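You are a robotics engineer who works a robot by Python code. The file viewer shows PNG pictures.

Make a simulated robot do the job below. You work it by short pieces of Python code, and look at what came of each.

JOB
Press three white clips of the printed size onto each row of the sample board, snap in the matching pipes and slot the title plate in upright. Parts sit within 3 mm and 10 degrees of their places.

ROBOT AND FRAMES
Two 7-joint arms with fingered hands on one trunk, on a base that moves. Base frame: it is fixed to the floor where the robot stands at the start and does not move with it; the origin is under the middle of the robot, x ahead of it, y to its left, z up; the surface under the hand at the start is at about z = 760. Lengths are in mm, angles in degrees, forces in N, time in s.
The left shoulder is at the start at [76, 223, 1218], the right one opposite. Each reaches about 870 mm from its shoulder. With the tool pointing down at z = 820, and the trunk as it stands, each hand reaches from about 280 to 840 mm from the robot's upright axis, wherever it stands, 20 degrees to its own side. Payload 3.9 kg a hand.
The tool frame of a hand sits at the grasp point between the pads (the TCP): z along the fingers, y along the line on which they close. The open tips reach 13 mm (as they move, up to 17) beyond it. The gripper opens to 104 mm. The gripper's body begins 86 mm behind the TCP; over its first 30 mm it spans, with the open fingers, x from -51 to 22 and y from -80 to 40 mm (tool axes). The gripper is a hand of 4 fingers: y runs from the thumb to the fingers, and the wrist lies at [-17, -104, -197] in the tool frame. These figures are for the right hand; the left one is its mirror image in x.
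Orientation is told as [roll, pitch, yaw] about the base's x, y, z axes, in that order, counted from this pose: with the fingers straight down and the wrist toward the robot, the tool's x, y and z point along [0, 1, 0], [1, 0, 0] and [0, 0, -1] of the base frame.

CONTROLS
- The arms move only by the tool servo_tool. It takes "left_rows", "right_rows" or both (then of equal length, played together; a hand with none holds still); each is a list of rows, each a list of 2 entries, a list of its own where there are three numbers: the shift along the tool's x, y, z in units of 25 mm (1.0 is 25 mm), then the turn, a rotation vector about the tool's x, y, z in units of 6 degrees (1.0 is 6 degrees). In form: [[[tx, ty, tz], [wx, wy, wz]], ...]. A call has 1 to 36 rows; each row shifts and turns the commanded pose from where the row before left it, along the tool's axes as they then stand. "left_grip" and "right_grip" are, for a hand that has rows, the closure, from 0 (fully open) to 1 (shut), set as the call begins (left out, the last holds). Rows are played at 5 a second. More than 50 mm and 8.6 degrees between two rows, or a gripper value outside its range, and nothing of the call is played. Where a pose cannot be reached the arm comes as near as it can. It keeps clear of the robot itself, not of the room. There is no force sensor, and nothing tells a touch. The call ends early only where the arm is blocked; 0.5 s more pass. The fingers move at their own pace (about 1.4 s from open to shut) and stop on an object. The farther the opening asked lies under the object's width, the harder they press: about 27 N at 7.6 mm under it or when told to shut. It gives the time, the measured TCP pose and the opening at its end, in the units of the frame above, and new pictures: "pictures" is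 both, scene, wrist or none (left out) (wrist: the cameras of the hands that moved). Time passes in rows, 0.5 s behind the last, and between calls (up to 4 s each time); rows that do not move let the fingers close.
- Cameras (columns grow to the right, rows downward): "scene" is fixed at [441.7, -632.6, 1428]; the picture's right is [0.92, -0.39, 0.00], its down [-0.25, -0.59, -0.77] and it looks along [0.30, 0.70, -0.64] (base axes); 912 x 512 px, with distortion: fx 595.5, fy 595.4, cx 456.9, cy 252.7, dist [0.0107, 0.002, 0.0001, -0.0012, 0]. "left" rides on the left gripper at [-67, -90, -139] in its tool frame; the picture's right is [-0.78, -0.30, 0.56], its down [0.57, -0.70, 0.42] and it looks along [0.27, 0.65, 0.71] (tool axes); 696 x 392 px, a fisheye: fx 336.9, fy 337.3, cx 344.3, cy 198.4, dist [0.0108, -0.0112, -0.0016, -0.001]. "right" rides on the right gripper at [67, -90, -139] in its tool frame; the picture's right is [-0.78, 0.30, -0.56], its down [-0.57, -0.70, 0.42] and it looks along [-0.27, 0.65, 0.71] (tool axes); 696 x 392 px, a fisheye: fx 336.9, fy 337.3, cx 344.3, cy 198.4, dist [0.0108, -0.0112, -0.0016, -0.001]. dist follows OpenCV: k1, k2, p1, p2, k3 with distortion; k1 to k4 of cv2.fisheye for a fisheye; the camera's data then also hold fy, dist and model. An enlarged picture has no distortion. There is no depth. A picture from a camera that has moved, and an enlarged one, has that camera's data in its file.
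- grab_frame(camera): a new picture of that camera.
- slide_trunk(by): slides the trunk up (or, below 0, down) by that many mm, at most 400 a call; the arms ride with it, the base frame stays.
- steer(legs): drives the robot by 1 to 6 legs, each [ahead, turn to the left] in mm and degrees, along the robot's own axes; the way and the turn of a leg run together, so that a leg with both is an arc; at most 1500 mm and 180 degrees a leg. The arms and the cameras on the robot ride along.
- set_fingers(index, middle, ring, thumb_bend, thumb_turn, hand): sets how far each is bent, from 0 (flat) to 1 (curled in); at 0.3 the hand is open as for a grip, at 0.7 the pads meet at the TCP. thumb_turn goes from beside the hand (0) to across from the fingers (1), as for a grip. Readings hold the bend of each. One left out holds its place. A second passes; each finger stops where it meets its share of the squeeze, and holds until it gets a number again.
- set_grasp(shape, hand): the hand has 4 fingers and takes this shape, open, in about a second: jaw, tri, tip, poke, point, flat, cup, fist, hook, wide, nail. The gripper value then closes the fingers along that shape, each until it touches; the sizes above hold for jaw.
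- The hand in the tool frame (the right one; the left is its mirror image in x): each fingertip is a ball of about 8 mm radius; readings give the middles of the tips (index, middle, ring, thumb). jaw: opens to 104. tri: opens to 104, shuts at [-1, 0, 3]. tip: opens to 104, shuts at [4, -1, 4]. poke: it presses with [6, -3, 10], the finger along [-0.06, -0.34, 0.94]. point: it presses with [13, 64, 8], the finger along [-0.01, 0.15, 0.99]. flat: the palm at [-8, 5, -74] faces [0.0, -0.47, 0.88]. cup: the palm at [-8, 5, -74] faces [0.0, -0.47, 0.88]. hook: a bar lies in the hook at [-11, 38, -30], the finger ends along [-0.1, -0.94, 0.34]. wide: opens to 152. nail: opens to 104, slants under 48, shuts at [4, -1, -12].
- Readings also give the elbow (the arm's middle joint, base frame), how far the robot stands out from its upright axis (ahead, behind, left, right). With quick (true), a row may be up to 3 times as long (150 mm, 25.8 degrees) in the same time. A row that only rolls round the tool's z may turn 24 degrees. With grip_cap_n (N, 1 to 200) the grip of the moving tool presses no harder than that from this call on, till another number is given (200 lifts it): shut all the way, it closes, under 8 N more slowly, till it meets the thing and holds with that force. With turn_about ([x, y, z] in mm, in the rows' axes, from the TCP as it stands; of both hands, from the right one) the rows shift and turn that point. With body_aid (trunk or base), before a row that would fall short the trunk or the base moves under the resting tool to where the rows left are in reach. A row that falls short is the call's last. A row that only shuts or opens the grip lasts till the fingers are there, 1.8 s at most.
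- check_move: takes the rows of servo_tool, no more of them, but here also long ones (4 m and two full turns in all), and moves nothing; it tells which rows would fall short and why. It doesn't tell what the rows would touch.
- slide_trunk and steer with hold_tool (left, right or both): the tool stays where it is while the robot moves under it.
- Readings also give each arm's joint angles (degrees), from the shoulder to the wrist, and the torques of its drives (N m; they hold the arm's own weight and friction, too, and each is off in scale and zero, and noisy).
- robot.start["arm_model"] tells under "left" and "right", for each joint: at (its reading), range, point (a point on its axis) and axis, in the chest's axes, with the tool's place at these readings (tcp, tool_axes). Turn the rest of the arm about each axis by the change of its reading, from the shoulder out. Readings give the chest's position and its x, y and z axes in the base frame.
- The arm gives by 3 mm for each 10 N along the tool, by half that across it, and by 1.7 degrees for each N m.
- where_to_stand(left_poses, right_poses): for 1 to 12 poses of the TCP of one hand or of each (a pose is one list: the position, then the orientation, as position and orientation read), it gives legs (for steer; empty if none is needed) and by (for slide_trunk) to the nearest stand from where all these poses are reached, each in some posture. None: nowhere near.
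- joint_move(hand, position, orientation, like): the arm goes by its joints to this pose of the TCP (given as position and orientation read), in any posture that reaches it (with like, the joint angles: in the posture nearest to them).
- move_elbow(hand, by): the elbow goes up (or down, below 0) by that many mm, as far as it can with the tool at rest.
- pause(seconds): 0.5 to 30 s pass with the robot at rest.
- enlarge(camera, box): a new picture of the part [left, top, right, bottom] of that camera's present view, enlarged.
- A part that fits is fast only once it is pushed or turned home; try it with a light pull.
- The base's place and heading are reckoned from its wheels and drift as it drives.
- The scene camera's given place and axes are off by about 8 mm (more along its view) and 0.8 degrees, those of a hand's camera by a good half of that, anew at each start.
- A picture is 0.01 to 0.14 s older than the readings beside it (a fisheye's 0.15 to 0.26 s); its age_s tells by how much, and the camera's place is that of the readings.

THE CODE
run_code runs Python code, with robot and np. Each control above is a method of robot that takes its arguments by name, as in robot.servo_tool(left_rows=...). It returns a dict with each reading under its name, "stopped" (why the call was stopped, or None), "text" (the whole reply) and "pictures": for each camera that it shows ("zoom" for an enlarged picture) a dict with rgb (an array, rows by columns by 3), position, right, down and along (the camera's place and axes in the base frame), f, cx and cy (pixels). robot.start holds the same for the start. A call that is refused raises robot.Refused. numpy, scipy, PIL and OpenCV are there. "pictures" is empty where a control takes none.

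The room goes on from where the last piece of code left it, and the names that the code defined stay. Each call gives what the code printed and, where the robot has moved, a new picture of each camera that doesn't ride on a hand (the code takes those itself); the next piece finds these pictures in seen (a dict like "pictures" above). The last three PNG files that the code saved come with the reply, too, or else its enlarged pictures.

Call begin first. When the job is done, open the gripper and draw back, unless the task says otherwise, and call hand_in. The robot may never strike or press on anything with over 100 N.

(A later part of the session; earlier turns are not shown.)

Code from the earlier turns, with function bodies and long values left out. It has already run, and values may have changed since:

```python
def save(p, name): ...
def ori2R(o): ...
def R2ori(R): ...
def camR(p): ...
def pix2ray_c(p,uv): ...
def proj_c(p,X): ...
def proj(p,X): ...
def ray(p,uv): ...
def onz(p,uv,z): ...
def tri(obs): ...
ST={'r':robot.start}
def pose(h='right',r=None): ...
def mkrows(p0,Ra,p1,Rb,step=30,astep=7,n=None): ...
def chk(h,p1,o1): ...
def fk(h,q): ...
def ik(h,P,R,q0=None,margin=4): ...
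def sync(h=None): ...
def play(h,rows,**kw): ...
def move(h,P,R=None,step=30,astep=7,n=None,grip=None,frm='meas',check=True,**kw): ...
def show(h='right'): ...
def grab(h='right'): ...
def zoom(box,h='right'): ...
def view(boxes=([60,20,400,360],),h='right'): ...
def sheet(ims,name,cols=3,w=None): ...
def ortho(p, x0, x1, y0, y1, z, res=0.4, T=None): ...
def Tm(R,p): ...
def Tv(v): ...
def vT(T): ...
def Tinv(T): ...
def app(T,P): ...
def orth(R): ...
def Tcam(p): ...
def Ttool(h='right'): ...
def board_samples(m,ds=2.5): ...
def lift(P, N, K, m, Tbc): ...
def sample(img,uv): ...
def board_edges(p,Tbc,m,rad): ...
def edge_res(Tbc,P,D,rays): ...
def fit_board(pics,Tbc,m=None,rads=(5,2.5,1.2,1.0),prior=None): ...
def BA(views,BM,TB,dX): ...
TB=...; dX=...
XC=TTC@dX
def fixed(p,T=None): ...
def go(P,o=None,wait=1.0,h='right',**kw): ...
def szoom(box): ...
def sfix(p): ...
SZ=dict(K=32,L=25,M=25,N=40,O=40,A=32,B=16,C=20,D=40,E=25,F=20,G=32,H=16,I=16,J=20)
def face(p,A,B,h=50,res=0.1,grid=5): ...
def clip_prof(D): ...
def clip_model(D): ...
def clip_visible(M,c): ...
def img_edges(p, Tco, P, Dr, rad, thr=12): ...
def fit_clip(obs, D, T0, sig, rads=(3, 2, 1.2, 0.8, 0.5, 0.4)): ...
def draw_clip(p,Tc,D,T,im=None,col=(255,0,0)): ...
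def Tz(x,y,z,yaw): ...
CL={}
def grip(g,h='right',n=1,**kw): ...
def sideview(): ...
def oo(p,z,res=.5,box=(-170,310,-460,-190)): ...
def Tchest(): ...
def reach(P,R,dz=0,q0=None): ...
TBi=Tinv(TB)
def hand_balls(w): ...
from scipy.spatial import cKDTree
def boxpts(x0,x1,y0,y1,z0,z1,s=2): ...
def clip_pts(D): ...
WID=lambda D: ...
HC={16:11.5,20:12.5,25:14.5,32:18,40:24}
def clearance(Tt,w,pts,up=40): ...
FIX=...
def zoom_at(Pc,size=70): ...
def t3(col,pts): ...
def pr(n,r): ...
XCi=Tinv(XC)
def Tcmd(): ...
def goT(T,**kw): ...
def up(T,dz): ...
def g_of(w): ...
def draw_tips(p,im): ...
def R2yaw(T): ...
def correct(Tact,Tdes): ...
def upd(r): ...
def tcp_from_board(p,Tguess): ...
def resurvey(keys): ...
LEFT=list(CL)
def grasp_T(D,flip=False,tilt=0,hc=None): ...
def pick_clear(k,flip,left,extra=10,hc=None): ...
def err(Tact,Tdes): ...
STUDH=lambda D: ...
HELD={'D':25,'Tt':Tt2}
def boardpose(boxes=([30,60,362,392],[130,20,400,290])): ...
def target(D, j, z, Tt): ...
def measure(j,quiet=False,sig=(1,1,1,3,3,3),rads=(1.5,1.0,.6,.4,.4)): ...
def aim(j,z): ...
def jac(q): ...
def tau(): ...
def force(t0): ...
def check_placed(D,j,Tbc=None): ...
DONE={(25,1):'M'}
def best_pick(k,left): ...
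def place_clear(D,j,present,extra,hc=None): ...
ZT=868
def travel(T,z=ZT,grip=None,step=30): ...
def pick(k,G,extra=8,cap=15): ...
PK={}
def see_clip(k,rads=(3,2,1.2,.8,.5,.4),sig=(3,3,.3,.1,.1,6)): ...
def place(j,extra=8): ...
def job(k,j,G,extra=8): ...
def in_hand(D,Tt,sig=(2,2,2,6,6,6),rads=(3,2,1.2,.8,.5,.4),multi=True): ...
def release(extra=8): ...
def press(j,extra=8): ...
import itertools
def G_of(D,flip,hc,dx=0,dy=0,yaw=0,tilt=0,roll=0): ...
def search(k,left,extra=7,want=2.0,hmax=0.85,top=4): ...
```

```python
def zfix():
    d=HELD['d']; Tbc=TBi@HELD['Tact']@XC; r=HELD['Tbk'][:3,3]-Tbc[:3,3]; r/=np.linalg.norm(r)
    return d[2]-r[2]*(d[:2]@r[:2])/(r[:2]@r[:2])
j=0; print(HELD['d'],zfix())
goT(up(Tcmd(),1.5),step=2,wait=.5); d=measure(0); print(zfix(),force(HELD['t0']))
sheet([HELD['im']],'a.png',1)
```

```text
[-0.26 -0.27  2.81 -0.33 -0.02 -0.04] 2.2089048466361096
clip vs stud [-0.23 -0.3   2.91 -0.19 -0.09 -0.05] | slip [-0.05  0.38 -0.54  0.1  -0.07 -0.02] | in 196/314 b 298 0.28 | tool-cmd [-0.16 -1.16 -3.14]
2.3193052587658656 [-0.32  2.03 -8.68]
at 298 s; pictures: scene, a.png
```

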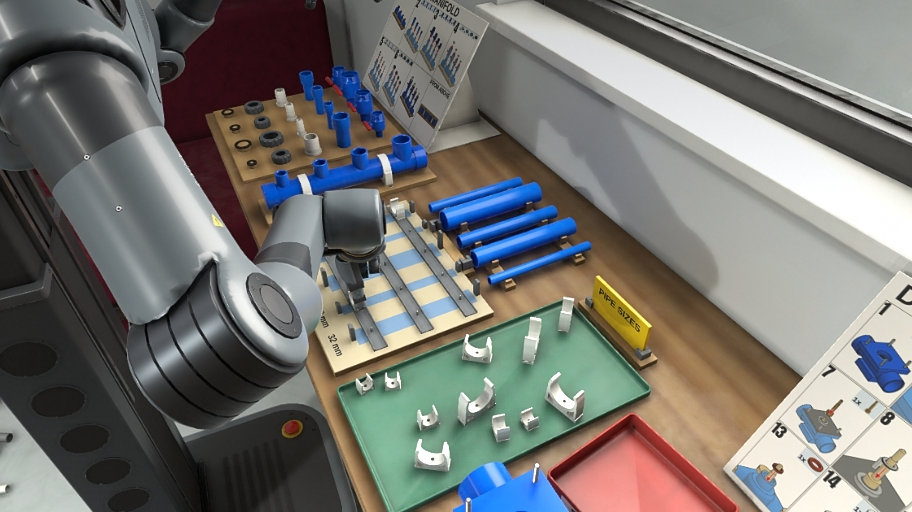

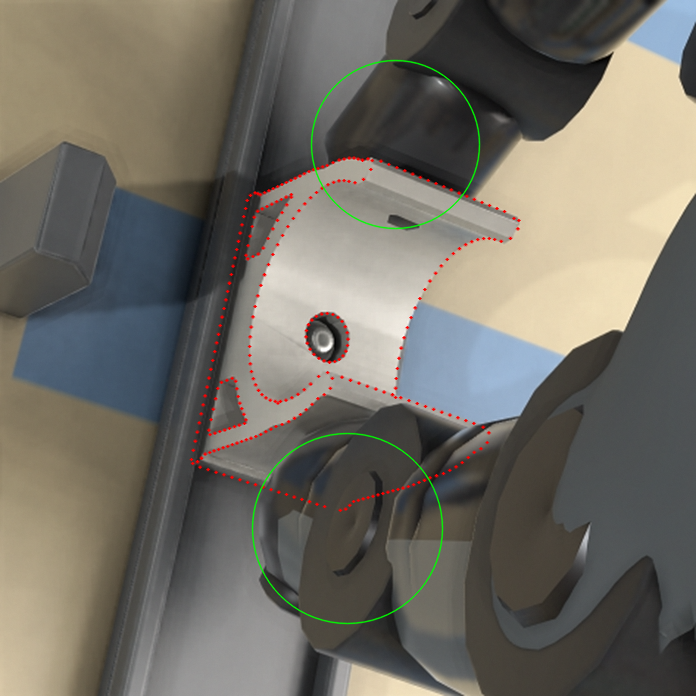

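```python
def finish(j,extra=8):
    D=HELD['D']; F=force(HELD['t0'])
    goT(up(Tcmd(),-(3-F[2])*.5),step=2,wait=0)
    release(extra); goT(up(Tcmd(),45),step=8,wait=.6)
    PK['ims'].append(check_placed(D,j)); DONE[(D,j)]=HELD['k']; LEFT.remove(HELD['k'])
def press(j,extra=8):
    D=HELD['D']; ims=PK['ims']; t0=HELD['t0']; d=HELD['d']
    goT(up(Tcmd(),-(d[2]-2.2)-7),step=1.5,wait=.5); d=measure(j); F=force(t0); print('   F',F,'z',round(zfix(),2))
    if F[2]<11:
        goT(up(Tcmd(),-(13-F[2])*.55),step=1.5,wait=.5); d=measure(j,quiet=True); F=force(t0); print('   F',F,d)
    ims.append(HELD['im'])
    if zfix()>2.9 or np.hypot(*d[:2])>1.3: raise RuntimeError('not home')
    z0=zfix(); dz=(F[2]+4)*.6
    goT(up(Tcmd(),dz),step=2,wait=.5); d=measure(j,quiet=True); F=force(t0); print('   pull',F,'rise',round(zfix()-z0,2))
    if F[2]>-3.5 and zfix()-z0<.6:
        goT(up(Tcmd(),(F[2]+5)*.5),step=2,wait=.5); d=measure(j,quiet=True); F=force(t0); print('   pull',F,'rise',round(zfix()-z0,2))
    if zfix()-z0>.6: raise RuntimeError('came up in the pull')
    finish(j,extra)
PK['ims']=[]; finish(0); sheet(PK['ims'],'a.png',1,520)
for k in 'IH':
    print(k); 
    for o in search(k,LEFT): print('  ',[float(x) for x in o])
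print([float(x) for x in search('I',[x for x in LEFT if x!='H'])[0]])
```

```text
placed 20 0 [-0.01 -0.26  2.74 -0.11 -0.06  0.04] 215 350
I
   [2.66, 0.5, 0.0, 13.6, 0.0, 0.0, 0.0, 0.0, 10.0]
   [2.77, 0.7, 0.0, 13.6, 0.0, -1.5, 0.0, 0.0, 10.0]
   [2.81, 1.4, 0.0, 13.6, 3.0, -1.5, 0.0, 0.0, 10.0]
   [2.91, 0.7, 0.0, 13.6, 0.0, 0.0, 0.0, 15.0, 10.0]
H
   [3.29, 1.7, 1.0, 12.6, -3.0, 1.5, -6.0, -15.0, -10.0]
   [3.36, 1.4, 1.0, 13.6, -3.0, 1.5, -6.0, 0.0, -10.0]
   [3.37, 1.2, 1.0, 12.6, -3.0, 1.5, -6.0, 0.0, -10.0]
   [3.39, 1.4, 1.0, 11.5, -3.0, 1.5, -6.0, -15.0, -10.0]
[1.47, 1.8, 0.0, 11.5, 3.0, 0.0, -6.0, 0.0, 0.0]
at 303 s; pictures: scene, a.png
```

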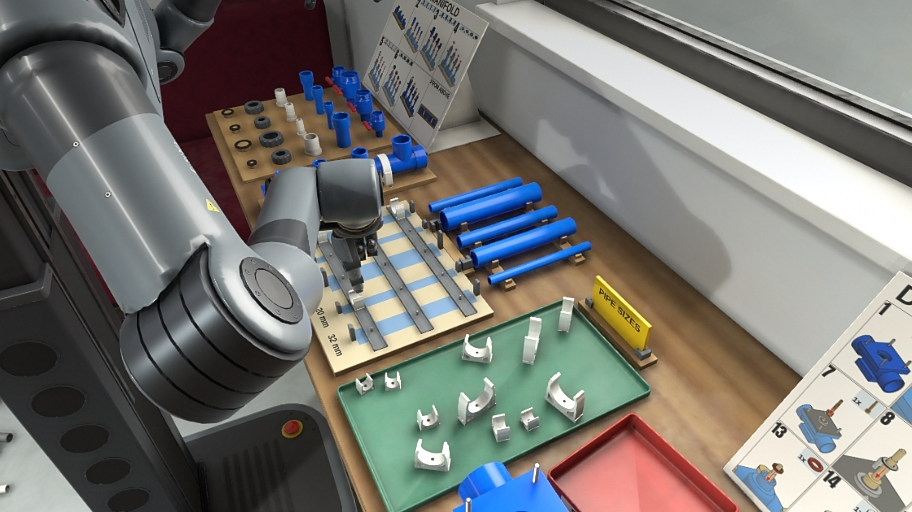

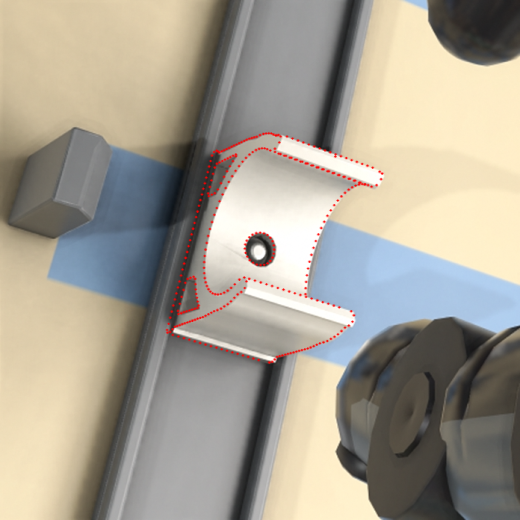

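```python
G=G_of(16,False,13.2,2,-1,0,0,9)
pts=np.vstack([FIX]+[app(CL[j],clip_pts(SZ[j])) for j in LEFT if j!='I']); print(clearance(CL['I']@G,WID(16)+7,pts))
try: pick('I',G,extra=7,cap=11)
finally: sheet(PK['ims'][-6:],'a.png',3,600); show()
print(R2ori(aim(0,0)[:3,:3]), ST['r']['right_fingertips'], app(Tinv(HELD['Tt']),np.array(ST['r']['right_fingertips'])[[0,3]]))
```

```text
1.3111892334504507
I seen [-1.09 -1.68  0.05] -2.3 inliers 74 272
right 309.1 [514.2, -112.5, 799.7] [1.9, -9.0, 2.2] w 28.9 q [-54.3, 33.7, -22.6, 122.4, -35.8, -20.5, 57.8]
Traceback (most recent call last):
  File "code54", line 4, in <module>
    try: pick('I',G,extra=7,cap=11)
         ~~~~^^^^^^^^^^^^^^^^^^^^^^
  File "code45", line 11, in pick
    if PK['n']<0.4*PK['nv']: raise RuntimeError('clip not where expected')
                             ^^^^^^^^^^^^^^^^^^^^^^^^^^^^^^^^^^^^^^^^^^^^^
RuntimeError: clip not where expected
at 309 s; pictures: scene, a.png
```

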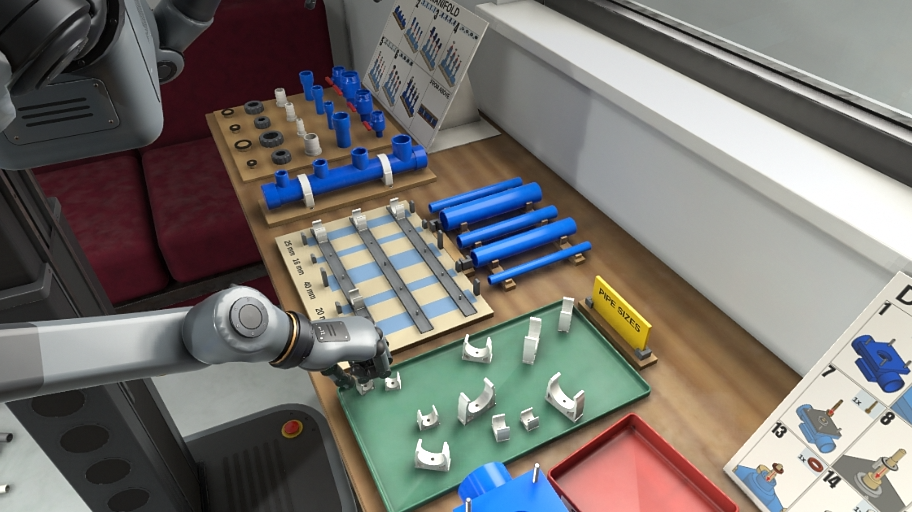

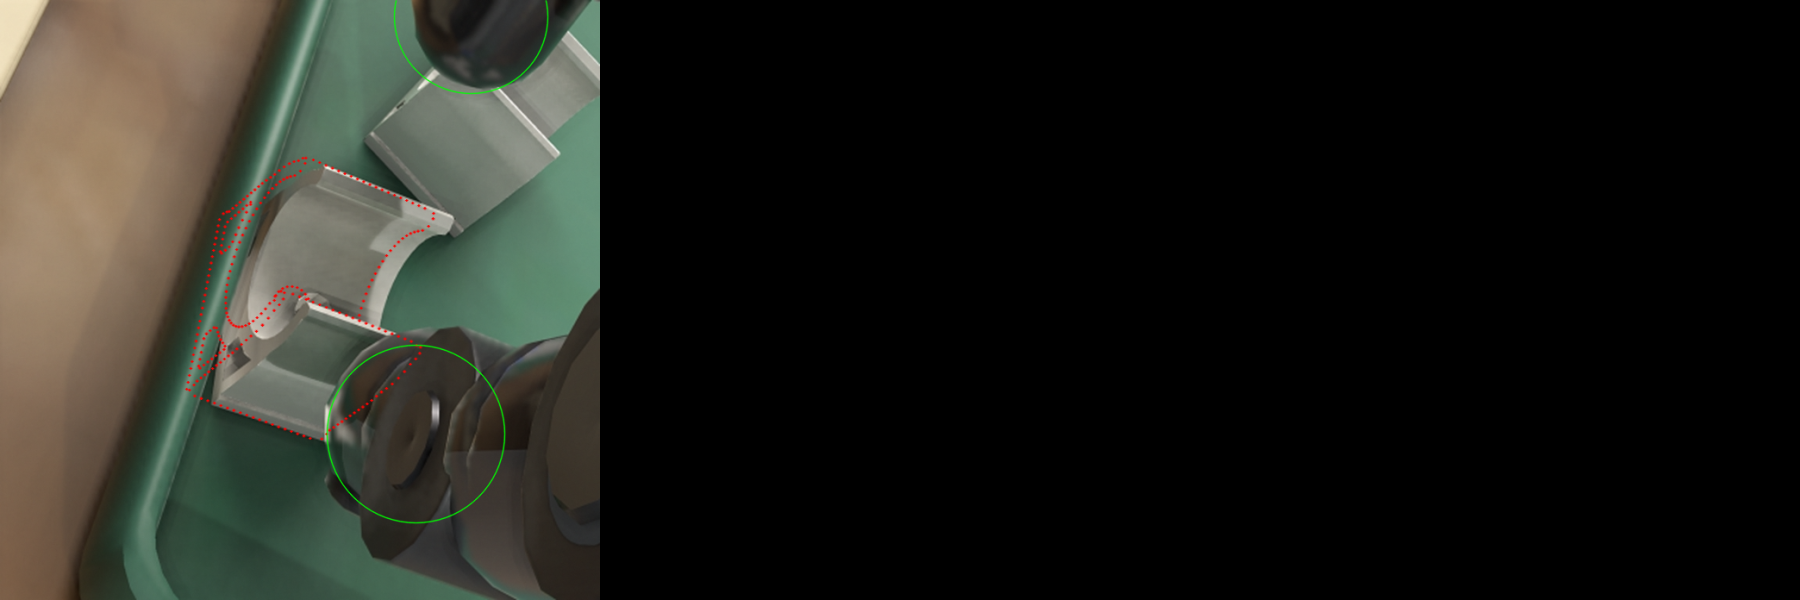

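```python
def see_clip(k,rads=(3,2,1.2,.8,.5,.4),sig=(3,3,.3,.1,.1,6)):
    D=SZ[k]; Tc=Ttool()@XC
    z=zoom_at(app(Tinv(Tc),app(CL[k],[0,0,.55*D])),60+D*2.6); Tc=Tcam(z)@dX; best=None
    for dx,dy in ((0,0),(0,-3),(3,0),(-3,0),(0,3),(3,-3),(-3,-3),(3,3),(-3,3)):
        r_=fit_clip([(z,Tc)],D,Tz(CL[k][0,3]+dx,CL[k][1,3]+dy,763.5,R2yaw(CL[k])),sig,rads)
        if best is None or r_[1]/r_[2]>best[1]/best[2]: best=r_
        if best[1]>0.55*best[2]: break
    T,n,nv=best; PK.update(n=n,nv=nv)
    print(k,'seen',(T[:3,3]-CL[k][:3,3]),round(R2yaw(T)-R2yaw(CL[k]),1),'inliers',n,nv)
    return T,Tc@XCi,draw_tips(z,draw_clip(z,Tc,D,T))
def pick(k,G,extra=8,cap=15,there=False):
    D=SZ[k]; hv=1.21*D-G[2,3]+3.3+15; Tg=CL[k]@G; ims=[]
    if not there: travel(Tg,grip=g_of(WID(D)+extra)); goT(up(Tg,hv),step=15,wait=.8)
    T,Tact,im=see_clip(k); ims.append(im); PK['ims']=ims
    if PK['n']<0.4*PK['nv']: raise RuntimeError('clip not where expected')
    CL[k]=T; Tg=T@G
    for it in range(2):
        e=err(Tact,up(Tg,hv))
        if np.hypot(*e[:2])<1.5 and abs(e[5])<2: break
        goT(correct(Tact,up(Tg,hv)),step=10,wait=.6); T,Tact,im=see_clip(k); CL[k]=T; Tg=T@G
    goT(correct(Tact,Tg),step=6,wait=.6)
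    T,Tact,im=see_clip(k); ims.append(im); e=err(Tact,T@G); print('  at grasp',e)
    if PK['n']<0.3*PK['nv'] or np.linalg.norm(e[:3])>4: raise RuntimeError('bad grasp pose')
    if np.linalg.norm(e[:3])>1.6:
        goT(correct(Tact,T@G),step=6,wait=.6); T,Tact,im=see_clip(k); print('  at grasp',err(Tact,T@G))
    CL[k]=T; Tt0=Tinv(Tact)@T
    grip(1.0,grip_cap_n=cap); upd(robot.pause(seconds=.5))
    goT(up(Tcmd(),45),step=10,wait=.5)
    Tt,n,nv,im=in_hand(D,Tt0); ims.append(im); print('  in hand',vT(Tinv(Tt0)@Tt),n,nv,'w',ST['r']['right_gripper_width'])
    HELD.update(D=D,Tt=Tt,k=k)
    if n<0.45*nv: raise RuntimeError('poor fit in hand')
try: pick('I',G,extra=7,cap=11,there=True)
finally: sheet(PK['ims'][-6:],'a.png',3,600); show()
print(R2ori(aim(0,0)[:3,:3]), ST['r']['right_fingertips'], app(Tinv(HELD['Tt']),np.array(ST['r']['right_fingertips'])[[0,3]]))
```

```text
I seen [-0.6  -4.12  0.28] -0.1 inliers 185 275
I seen [-0.65  1.56 -0.13] -0.0 inliers 184 275
I seen [ 1.54 -0.7  -0.04] 0.2 inliers 173 271
  at grasp [-0.11  1.2  -1.46 -0.09 -0.29  0.1 ]
I seen [1.69 0.3  0.06] 0.1 inliers 168 270
  at grasp [ 0.74 -0.34 -1.21  0.04  0.08  0.08]
  in hand [-0.3  -0.3   2.62  3.2   0.14  3.74] 181 278 w 16.0
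right 317.1 [513.8, -114.7, 824.7] [1.7, -8.8, 2.0] w 16.0 q [-56.2, 37.7, -22.2, 127.3, -34.9, -23.0, 59.2]
[ 0.96 -5.79 78.49] [[8.0, 14.9, 3.5], [-10.5, -1.7, -58.2], [-30.2, -5.3, -64.3], [0.1, -14.8, 3.5]] [[  2.09  14.84  13.25]
 [  1.39 -15.73  10.11]]
at 317 s; pictures: scene, a.png
```

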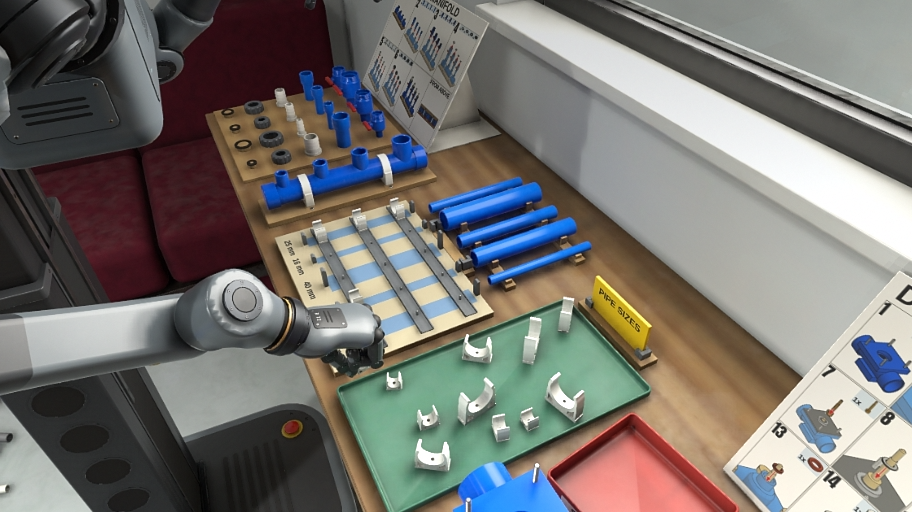

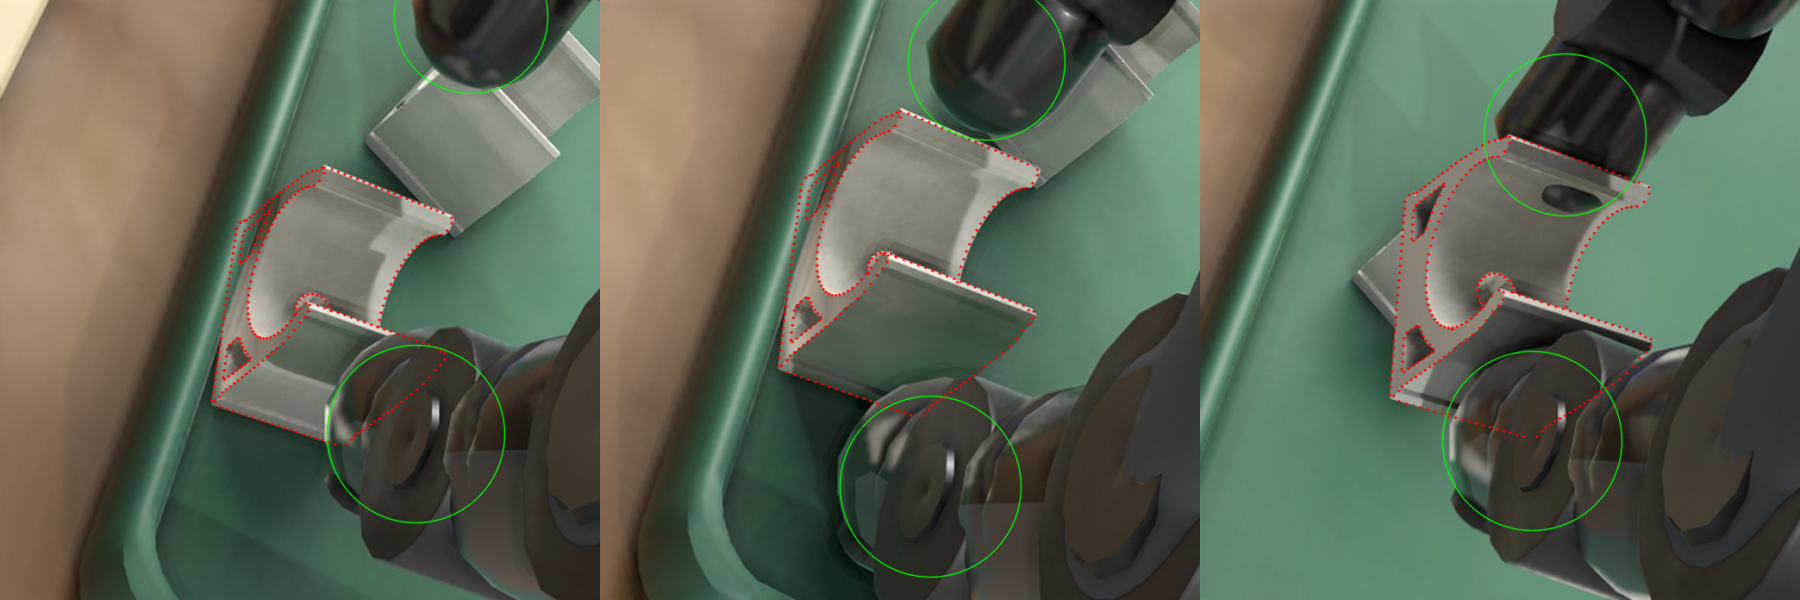

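```python
PK['ims']=[]
try: place(0)
finally: sheet(PK['ims'][-6:],'a.png',3,520); show()
```

```text
clip vs stud [ 0.45 -1.77 16.22  0.41  0.6  -1.32] | slip [-0.37  0.14 -0.05 -0.23  0.36 -1.26] | in 221/277 b 103 0.24 | tool-cmd [ 1.05 -2.01 -1.59]
clip vs stud [ 0.74 -0.92  9.57 -0.26  0.03 -0.  ] | slip [ 0.    0.07 -0.07  0.02  0.02 -0.04] | in 213/277 b 102 0.24 | tool-cmd [ 1.87 -2.86 -0.25]
clip vs stud [ 0.51  0.16  8.21 -0.54 -0.76  2.4 ] | slip [ 0.75 -0.2   0.05 -0.29 -0.84  2.41] | in 213/278 b 104 0.27 | tool-cmd [ 1.62 -2.44 -0.38]
clip vs stud [-0.62 -0.11  7.9   0.49  0.58 -1.92] | slip [-0.63  0.23 -0.01  0.21  0.71 -2.1 ] | in 219/278 b 87 0.23 | tool-cmd [ 1.63 -2.84 -0.76]
clip vs stud [ 0.76  0.69  8.83  0.68 -1.1   1.19] | slip [ 0.59  0.07  0.1   0.47 -1.26  1.61] | in 212/279 b 109 0.25 | tool-cmd [ 1.78 -2.3  -0.36]
clip vs stud [ 0.2  -0.42  8.56 -0.38 -0.12  0.57] | slip [ 0.11  0.02 -0.08 -0.13 -0.08  0.21] | in 202/279 b 96 0.26 | tool-cmd [ 1.89 -2.64 -0.  ]
clip vs stud [-0.34 -0.43  3.5  -0.82 -3.36 -0.92] | slip [ 0.49 -0.33  0.36 -0.51 -3.24 -1.53] | in 181/276 b 113 0.24 | tool-cmd [ 0.84 -2.42 -0.17]
   F [0.91 0.29 0.41]
clip vs stud [ 0.48  0.52  1.69  2.37 -0.91 -0.03] | slip [ 0.01 -0.03  0.75  3.02  2.64  0.79] | in 171/280 b 99 0.17 | tool-cmd [ 1.58 -1.43  5.57]
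   F [ 1.47 -4.23 13.18] z 2.56
   pull [ 2.31  1.04 -2.88] rise -0.11
   pull [ 1.14  1.5  -4.83] rise -0.13
placed 16 0 [ 0.07 -0.16  2.49  0.29 -0.14 -0.47] 200 286
right 341.1 [538.8, 182.7, 835.6] [1.3, -4.8, 78.0] w 29.4 q [21.0, 45.2, -77.9, 124.6, 23.9, -41.5, 9.4]
at 341 s; pictures: scene, a.png
```

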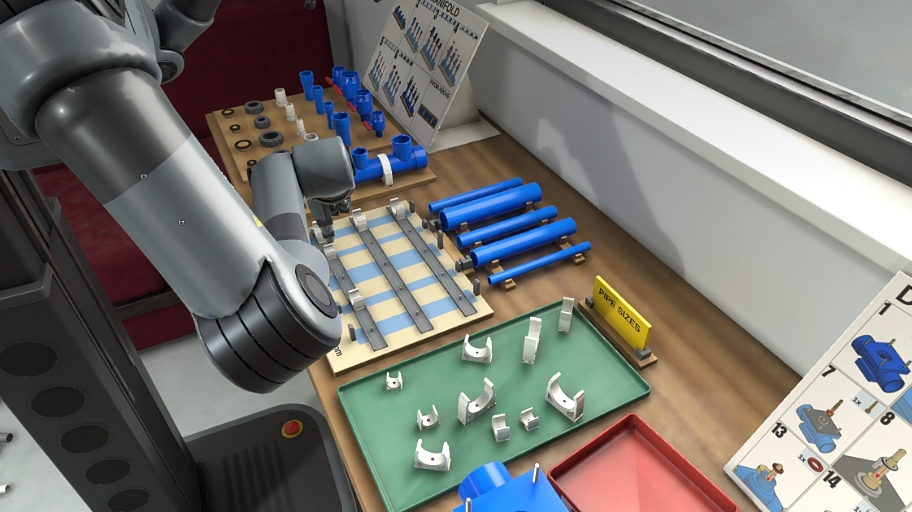

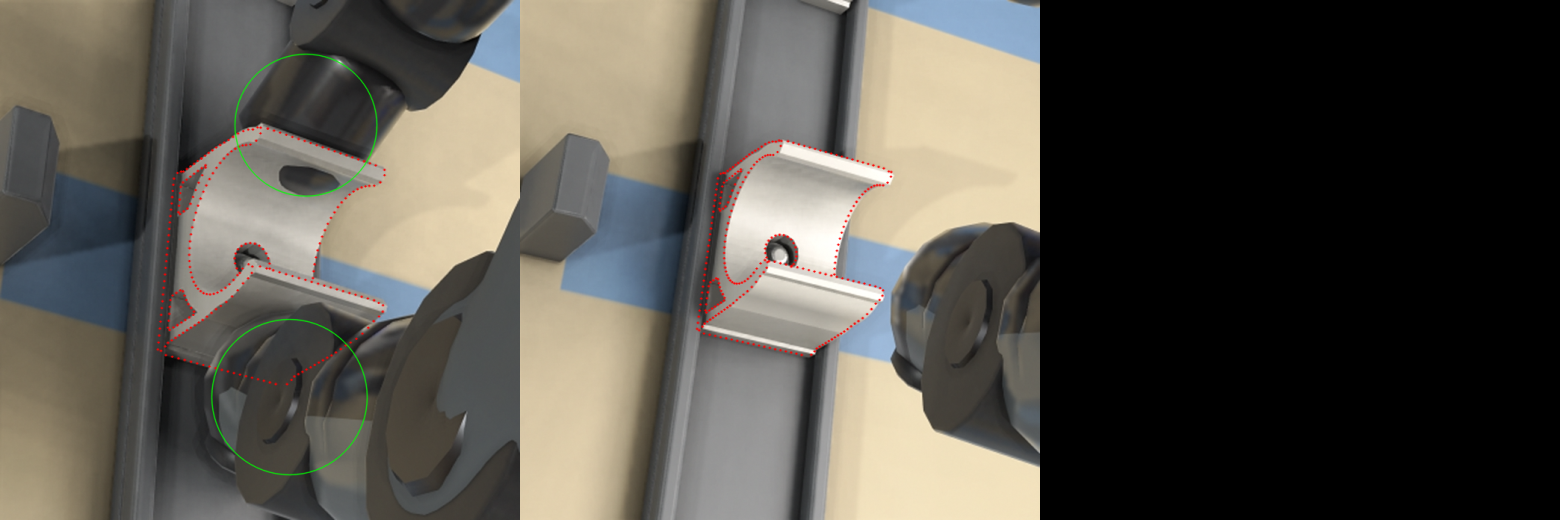

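```python
resurvey(LEFT)
o=search('H',LEFT,extra=8); print([[float(x) for x in a_] for a_ in o])
print(best_pick('H',LEFT))
def job(k,j,G,extra=8,cap=15):
    PK['ims']=[]
    try:
        pick(k,G,extra,cap); place(j)
    finally:
        if PK['ims']: sheet(PK['ims'][-6:],'a.png',3,440)
        show()
job('H',1,grasp_T(16,False,hc=12.5),extra=7,cap=12)
```

```text
A [ 0. -0.] -0.0 900 1278
B [0.01 0.  ] 0.0 370 552
C [ 0. -0.] 0.0 360 574
D [0.03 0.01] -0.0 734 1212
F [ 0. -0.] -0.0 490 740
G [0.   0.01] -0.0 335 421
H [ 1.9  -0.44] -2.5 293 363
K [0.01 0.03] -0.1 223 350
N [ 0. -0.] 0.0 441 736
O [-0. -0.] 0.0 638 816
[[0.0, 3.9, 0.0, 11.5, 0.0, 0.0, 0.0, 0.0, 0.0], [0.0, 4.6, 1.0, 11.5, 0.0, 0.0, 0.0, 0.0, 0.0], [0.2, 4.2, 0.0, 12.6, 0.0, 0.0, 0.0, 0.0, 0.0], [0.2, 5.0, 1.0, 12.6, 0.0, 0.0, 0.0, 0.0, 0.0]]
(np.float64(-31.7), 3.9, False, np.float64(11.5))
H seen [-0.67 -2.27  0.32] 0.2 inliers 219 285
H seen [ 0.03 -0.64  0.01] -0.1 inliers 227 286
H seen [ 0.41  0.67 -0.06] 0.0 inliers 230 283
  at grasp [-0.92  1.38 -1.25  0.37 -0.04  0.18]
H seen [-0.14  0.35 -0.04] 0.1 inliers 232 283
  at grasp [-0.4  -0.17 -0.25 -0.15  0.04  0.2 ]
  in hand [-0.36  0.06  1.02  0.18  0.06  2.27] 210 283 w 17.4
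clip vs stud [ 1.38 -3.09 16.92 -0.77 -0.42  2.24] | slip [ 0.62  0.12  0.1  -1.01 -0.24  2.4 ] | in 235/285 b 409 0.29 | tool-cmd [ 0.98 -3.22 -0.97]
clip vs stud [-2.19  0.1   9.12  0.29  0.53 -3.35] | slip [-0.81  0.16 -0.03  0.25  0.31 -3.24] | in 227/282 b 423 0.30 | tool-cmd [-0.33 -3.41 -0.14]
clip vs stud [ 1.49 -0.5   8.35 -0.1  -0.17  2.48] | slip [ 0.55 -0.19  0.13 -0.16 -0.22  2.31] | in 238/284 b 431 0.29 | tool-cmd [ 0.64 -3.65 -0.22]
clip vs stud [-0.09  0.74  8.05 -0.1  -0.11 -0.02] | slip [ 0.04  0.04 -0.09 -0.02  0.01  0.03] | in 237/284 b 389 0.31 | tool-cmd [ 0.42 -2.95 -0.37]
clip vs stud [-1.    0.16  7.6  -1.96 -0.23 -1.97] | slip [-0.33  0.52 -0.42 -1.86 -0.1  -1.97] | in 223/280 b 418 0.32 | tool-cmd [-0.26 -3.34 -0.64]
clip vs stud [-0.64 -0.41  8.12 -0.28  0.42 -0.97] | slip [-0.14 -0.04 -0.08 -0.15  0.1  -0.72] | in 218/280 b 416 0.30 | tool-cmd [-0.64 -3.72 -0.77]
clip vs stud [ 0.26 -1.17  9.39  0.14 -0.38  2.31] | slip [ 0.48 -0.95  0.45  0.23 -0.12  2.27] | in 233/281 b 394 0.29 | tool-cmd [-0.91 -3.94 -0.11]
right 369.6 [613.8, 189.5, 796.5] [0.7, -2.5, 81.1] w 17.5 q [28.2, 37.9, -74.3, 109.0, 41.2, -40.0, -5.5]
Traceback (most recent call last):
  File "code57", line 12, in <module>
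    job('H',1,grasp_T(16,False,hc=12.5),extra=7,cap=12)
    ~~~^^^^^^^^^^^^^^^^^^^^^^^^^^^^^^^^^^^^^^^^^^^^^^^^
  File "code57", line 8, in job
    pick(k,G,extra,cap); place(j)
                         ~~~~~^^^
  File "code45", line 43, in place
    else: raise RuntimeError('no alignment')
          ^^^^^^^^^^^^^^^^^^^^^^^^^^^^^^^^^^
RuntimeError: no alignment
at 370 s; pictures: scene, a.png
```

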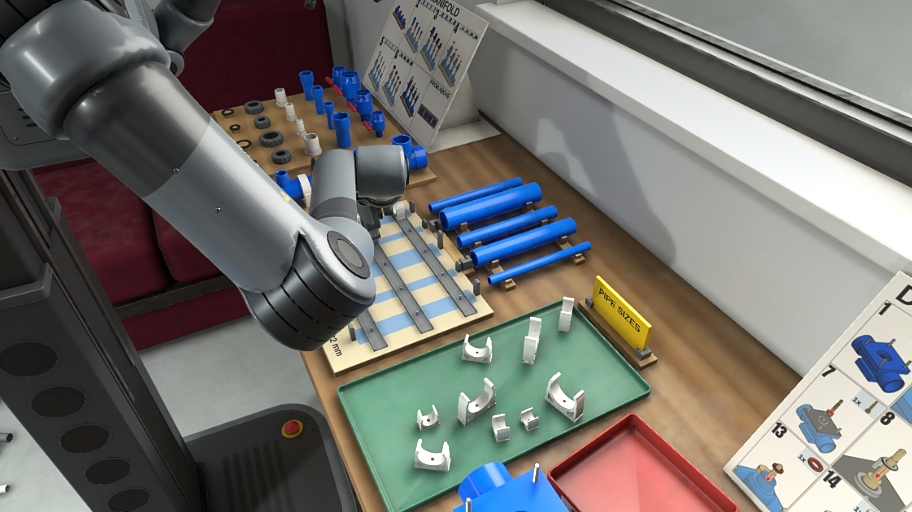

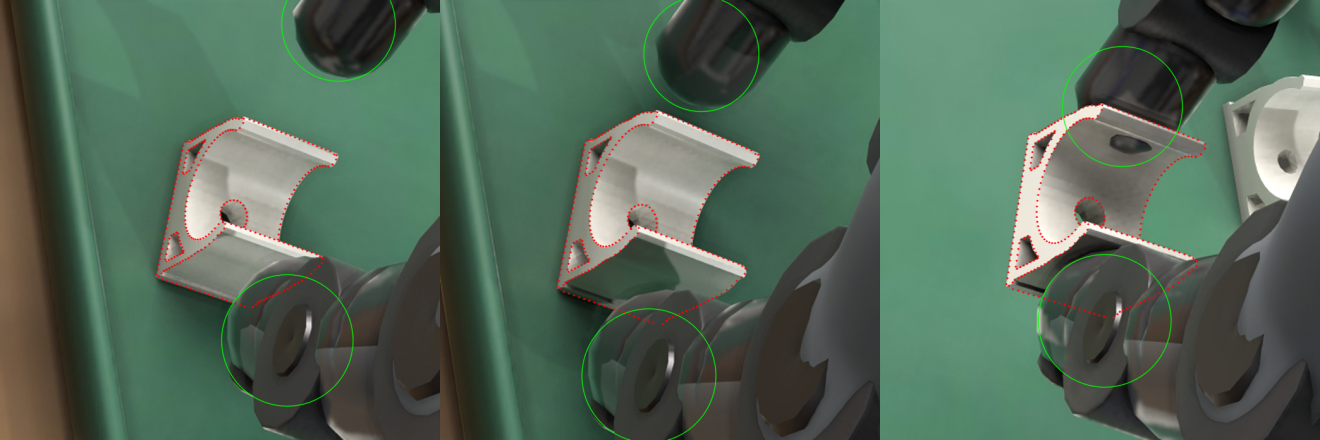

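```python
def place(j,extra=8,there=False):
    D=HELD['D']; ims=PK.setdefault('ims',[]); h=STUDH(D); Ts=[]
    if not there: travel(aim(j,0)); goT(aim(j,h+12),step=15,wait=.8)
    def mean_aim(z):
        Ta=Ts[0]@Tv(np.mean([vT(Tinv(Ts[0])@t) for t in Ts],0)); return TB@target(D,j,z,Ta)@Tinv(Ta), Ta
    d=measure(j,sig=(1.5,1.5,1.5,4,4,4),rads=(2,1.2,.8,.5,.4)); Ts.append(HELD['Tt'])
    if there:
        for i in range(2): upd(robot.pause(seconds=.5)); d=measure(j); Ts.append(HELD['Tt'])
    for it in range(7):
        if HELD['n']<0.4*HELD['nv']: ims.append(HELD['im']); raise RuntimeError('poor fit')
        goT(correct(HELD['Tact'],mean_aim(h+3)[0]),step=5,wait=.6); d=measure(j); Ts.append(HELD['Tt'])
        A,Ta=mean_aim(h+3); e=err(HELD['Tact']@Ta,A@Ta); print('   mean error',e)
        if np.hypot(*e[:2])<0.6+0.05*it and abs(e[3:]).max()<1.5 and np.hypot(*d[:2])<1.1: break
    else: raise RuntimeError('no alignment')
    t0=tau(); HELD['t0']=t0
    goT(up(Tcmd(),-(d[2]-(h-2.2))),step=1.5,wait=.5); d=measure(j); F=force(t0); print('   F',F)
    if np.hypot(*d[:2])>1.3 or abs(d[3:5]).max()>5: ims.append(HELD['im']); raise RuntimeError('not entering')
    press(j,extra)
PK['ims']=[]
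try: place(1,there=True)
finally:
    if PK['ims']: sheet(PK['ims'][-6:],'a.png',3,520)
    show()
```

```text
clip vs stud [ 0.22 -1.17  9.44  0.12 -0.37  2.28] | slip [-0.05 -0.    0.04 -0.01  0.01 -0.03] | in 230/281 b 418 0.29 | tool-cmd [-0.91 -3.94 -0.09]
clip vs stud [ 0.27 -1.22  9.53  0.1  -0.39  2.26] | slip [-0.02 -0.05  0.06 -0.01 -0.03 -0.  ] | in 225/281 b 432 0.29 | tool-cmd [-0.84 -3.93 -0.07]
clip vs stud [ 0.23 -1.17  9.46  0.13 -0.35  2.26] | slip [ 0.01  0.04 -0.04  0.01  0.02 -0.  ] | in 233/281 b 422 0.28 | tool-cmd [-0.88 -3.92 -0.1 ]
clip vs stud [0.64 0.14 8.46 0.37 0.05 0.27] | slip [ 0.01 -0.03  0.02 -0.01 -0.04  0.02] | in 229/281 b 409 0.29 | tool-cmd [-0.23 -3.79 -0.46]
   mean error [-0.62 -0.2   0.35 -0.36 -0.1  -0.26]
clip vs stud [ 1.21  0.65  8.28 -0.29 -0.15 -0.21] | slip [-0.    0.03 -0.02  0.04  0.01  0.01] | in 218/281 b 412 0.31 | tool-cmd [ 0.88 -2.99 -0.96]
   mean error [-1.15 -0.74  0.52  0.3   0.17  0.23]
clip vs stud [-1.48  0.2   8.78  0.32  0.45 -0.92] | slip [-0.33 -0.01 -0.07  0.38  0.16 -1.2 ] | in 233/281 b 405 0.30 | tool-cmd [-0.21 -2.84 -0.93]
   mean error [ 1.22 -0.09 -0.04  0.05 -0.32 -0.07]
clip vs stud [-0.37 -0.87  9.42  0.56 -0.16 -0.94] | slip [ 0.    0.03 -0.03  0.02  0.02 -0.02] | in 224/281 b 404 0.31 | tool-cmd [-0.31 -3.8  -0.2 ]
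   mean error [ 0.07  0.91 -0.7  -0.27  0.26  0.08]
clip vs stud [ 0.26  0.92  8.55  0.34  0.48 -0.93] | slip [-0. -0.  0. -0.  0. -0.] | in 228/281 b 412 0.30 | tool-cmd [ 0.2  -2.88 -0.4 ]
   mean error [-0.39 -0.93  0.19 -0.04 -0.37  0.18]
clip vs stud [-0.83  0.38  8.27  0.11  0.08 -0.95] | slip [-0.01 -0.01  0.01  0.01  0.01 -0.01] | in 218/281 b 406 0.31 | tool-cmd [-0.46 -2.54 -0.88]
   mean error [ 0.67 -0.31  0.49  0.13  0.04  0.27]
clip vs stud [-0.61 -0.42  3.32  0.21 -0.71 -0.91] | slip [ 0.22  0.04 -0.05  0.09 -0.8   0.03] | in 189/281 b 388 0.31 | tool-cmd [-0.39 -3.38 -1.12]
   F [ 1.3   1.95 -1.55]
clip vs stud [-0.02  0.14  2.13  0.18 -0.39 -0.77] | slip [ 0.11 -0.41  1.   -0.2   0.63  0.12] | in 184/281 b 411 0.30 | tool-cmd [-0.04 -2.41  4.84]
   F [ 0.95 -2.37  9.66] z 2.23
   F [ 0.4  -0.5  11.08] [-0.13  0.04  2.3   0.22 -0.33 -0.8 ]
   pull [ 0.37  1.07 -1.84] rise -0.06
   pull [-0.06  0.82 -4.02] rise -0.08
placed 16 1 [-0.07 -0.18  2.62  0.09 -0.36 -0.83] 201 289
right 388.8 [614.5, 189.2, 832.5] [0.9, -2.1, 79.2] w 29.6 q [28.2, 39.6, -71.8, 115.0, 39.4, -45.0, -0.9]
at 389 s; pictures: scene, a.png
```

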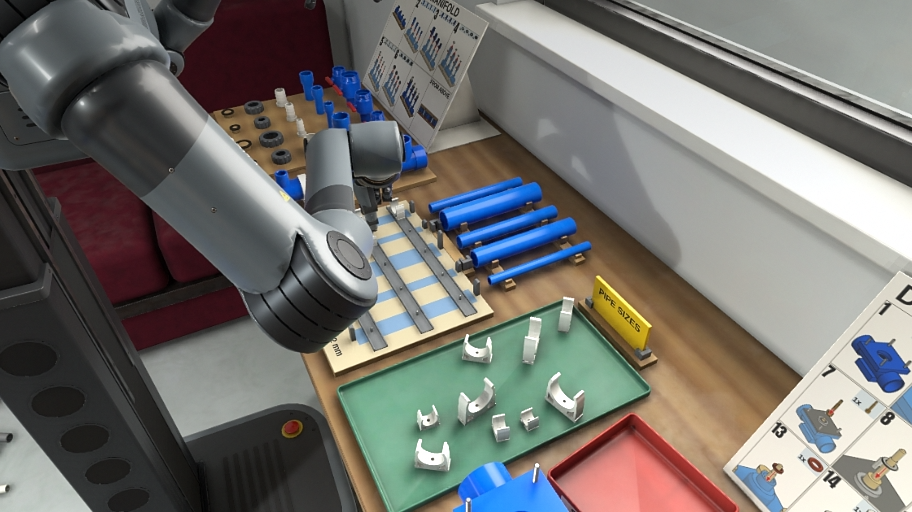

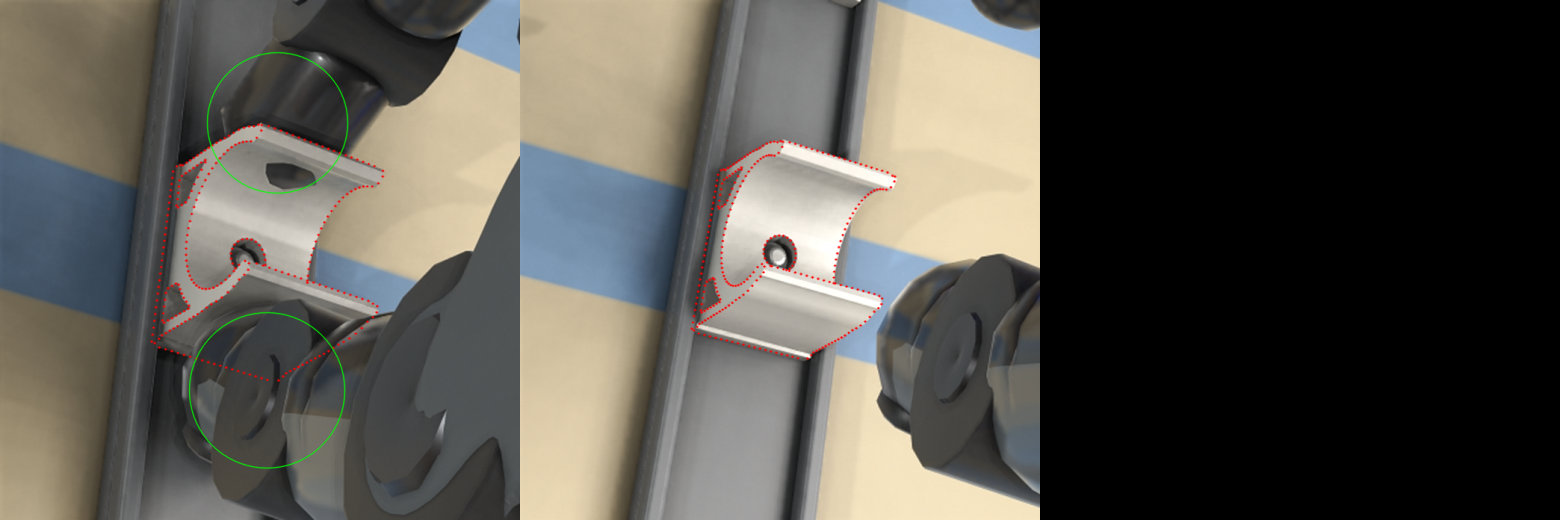

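```python
def blend(C,C2,g): return C@Tv(vT(Tinv(C)@C2)*g)
def place(j,extra=8,there=False):
    D=HELD['D']; ims=PK.setdefault('ims',[]); h=STUDH(D); Ts=[]
    if not there: travel(aim(j,0),z=ZT+(8 if D>30 else 0)); goT(aim(j,h+12),step=15,wait=.8)
    def mean_aim(z):
        Ta=Ts[0]@Tv(np.mean([vT(Tinv(Ts[0])@t) for t in Ts[-3:]],0)); return TB@target(D,j,z,Ta)@Tinv(Ta), Ta
    d=measure(j,quiet=True,sig=(1.5,1.5,1.5,4,4,4),rads=(2,1.2,.8,.5,.4)); Ts.append(HELD['Tt'])
    for it in range(8):
        if HELD['n']<0.4*HELD['nv']: ims.append(HELD['im']); raise RuntimeError('poor fit')
        goT(blend(Tcmd(),correct(HELD['Tact'],mean_aim(h+3)[0]),1 if it==0 else .65),step=5,wait=.6); d=measure(j,quiet=True); Ts.append(HELD['Tt']); print('   over stud',d,HELD['n'])
        if np.hypot(*d[:2])<0.7+0.04*it and abs(d[3:]).max()<1.8: break
    else: raise RuntimeError('no alignment')
    t0=tau(); HELD['t0']=t0
    goT(up(Tcmd(),-(d[2]-(h-2.2))),step=1.5,wait=.5); d=measure(j,quiet=True); F=force(t0); print('   entered',d,'F',F)
    if np.hypot(*d[:2])>1.3 or abs(d[3:5]).max()>5: ims.append(HELD['im']); raise RuntimeError('not entering')
    press(j,extra)
print(best_pick('D',LEFT))
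job('D',0,grasp_T(40,False,hc=24),extra=10)
```

```text
(np.float64(6.3), 11.2, False, np.float64(24.0))
D seen [ 0.31 -1.58  0.39] 0.1 inliers 266 405
D seen [-0.01  0.27 -0.07] -0.0 inliers 248 402
  at grasp [-0.63  0.52  1.55 -0.28  0.02 -0.09]
D seen [-0.16 -1.13 -0.03] 0.1 inliers 242 402
  at grasp [-0.67  0.86  0.22  0.18 -0.15 -0.1 ]
  in hand [ 0.45 -0.27  0.15 -0.02 -0.15  1.65] 263 404 w 42.9
   over stud [ 0.68 -0.05 12.6   0.06 -0.46  0.56] 309
   entered [0.18 0.22 6.7  0.04 1.37 0.27] F [-0.96 -1.48  0.88]
clip vs stud [ 0.19  0.13  2.21 -0.02 -0.09  0.58] | slip [ 0.59 -1.46  1.08 -0.12 -1.3   0.27] | in 240/403 b 179 0.19 | tool-cmd [-0.22 -2.78  5.87]
   F [-1.33 -5.44 14.45] z 2.56
   pull [-1.9  -0.33 -6.14] rise -0.12
placed 40 0 [ 0.05 -0.22  2.69 -0.26  0.14  0.38] 254 406
right 420.0 [544.5, 119.5, 845.1] [-0.7, 0.0, 86.0] w 62.3 q [21.2, 54.9, -72.9, 131.2, 37.7, -45.2, -6.7]
at 420 s; pictures: scene, a.png
```

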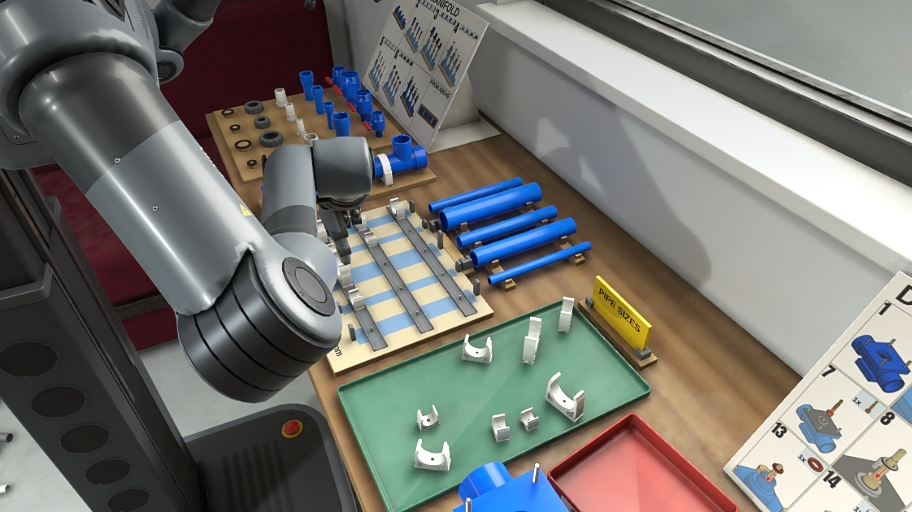

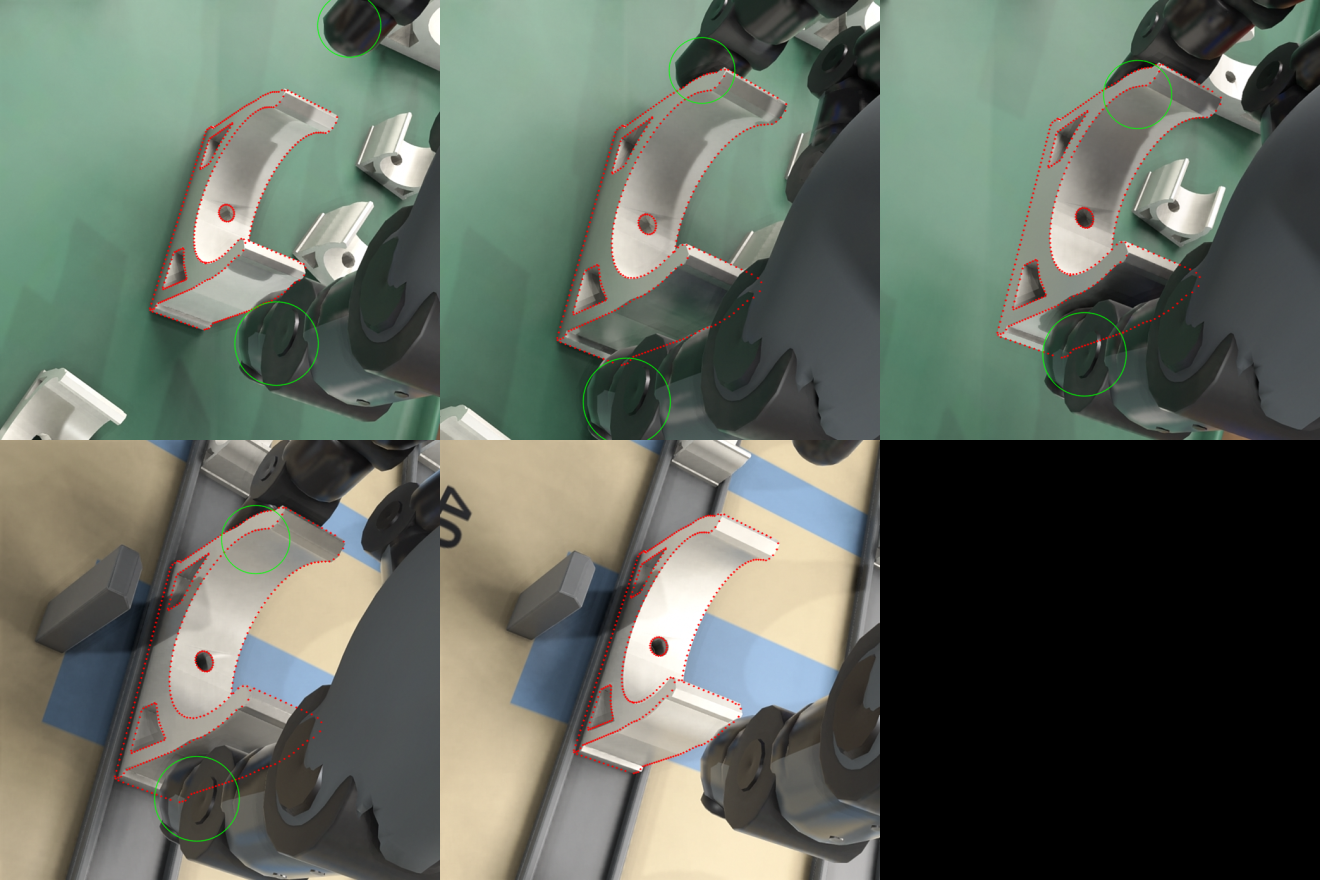

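```python
print(best_pick('F',LEFT),best_pick('C',LEFT),best_pick('G',LEFT))
o=best_pick('F',LEFT); assert o[1]>2
job('F',1,grasp_T(20,o[2],hc=13.5),extra=8,cap=14)
```

```text
(np.float64(-12.9), 15.2, False, np.float64(12.5)) (np.float64(69.8), 7.0, False, np.float64(12.5)) (np.float64(140.6), 13.8, True, np.float64(18.0))
F seen [-0.12 -2.92  0.38] 0.2 inliers 258 308
F seen [-0.44  0.04 -0.12] -0.1 inliers 239 311
F seen [-0.17  1.01  0.04] -0.0 inliers 256 305
  at grasp [ 0.58 -0.82 -0.97  0.11 -0.12  0.25]
  in hand [ 0.14  0.01  0.89 -1.58 -0.16  2.37] 245 303 w 22.1
   over stud [ 0.02  0.45  7.74  0.06  0.2  -0.13] 242
   entered [-0.59  0.19  5.55 -0.26 -1.18 -0.09] F [ 0.29 -1.81  1.16]
clip vs stud [ 0.02  0.17  2.01  0.18 -0.2   0.05] | slip [-0.27 -0.34  1.13  0.29  1.15  0.12] | in 200/303 b 737 0.14 | tool-cmd [ 0.56 -2.4   5.82]
   F [-0.89 -2.27 13.13] z 2.19
   pull [ 2.75  0.17 -2.23] rise -0.09
   pull [ 0.74  0.47 -7.59] rise -0.07
placed 20 1 [-0.02 -0.25  2.48 -0.2  -0.33 -0.12] 217 313
right 452.1 [623.6, 53.2, 835.0] [0.4, -1.5, 81.0] w 35.9 q [29.9, 64.5, -72.1, 123.6, 59.8, -33.3, -17.3]
at 452 s; pictures: scene, a.png
```

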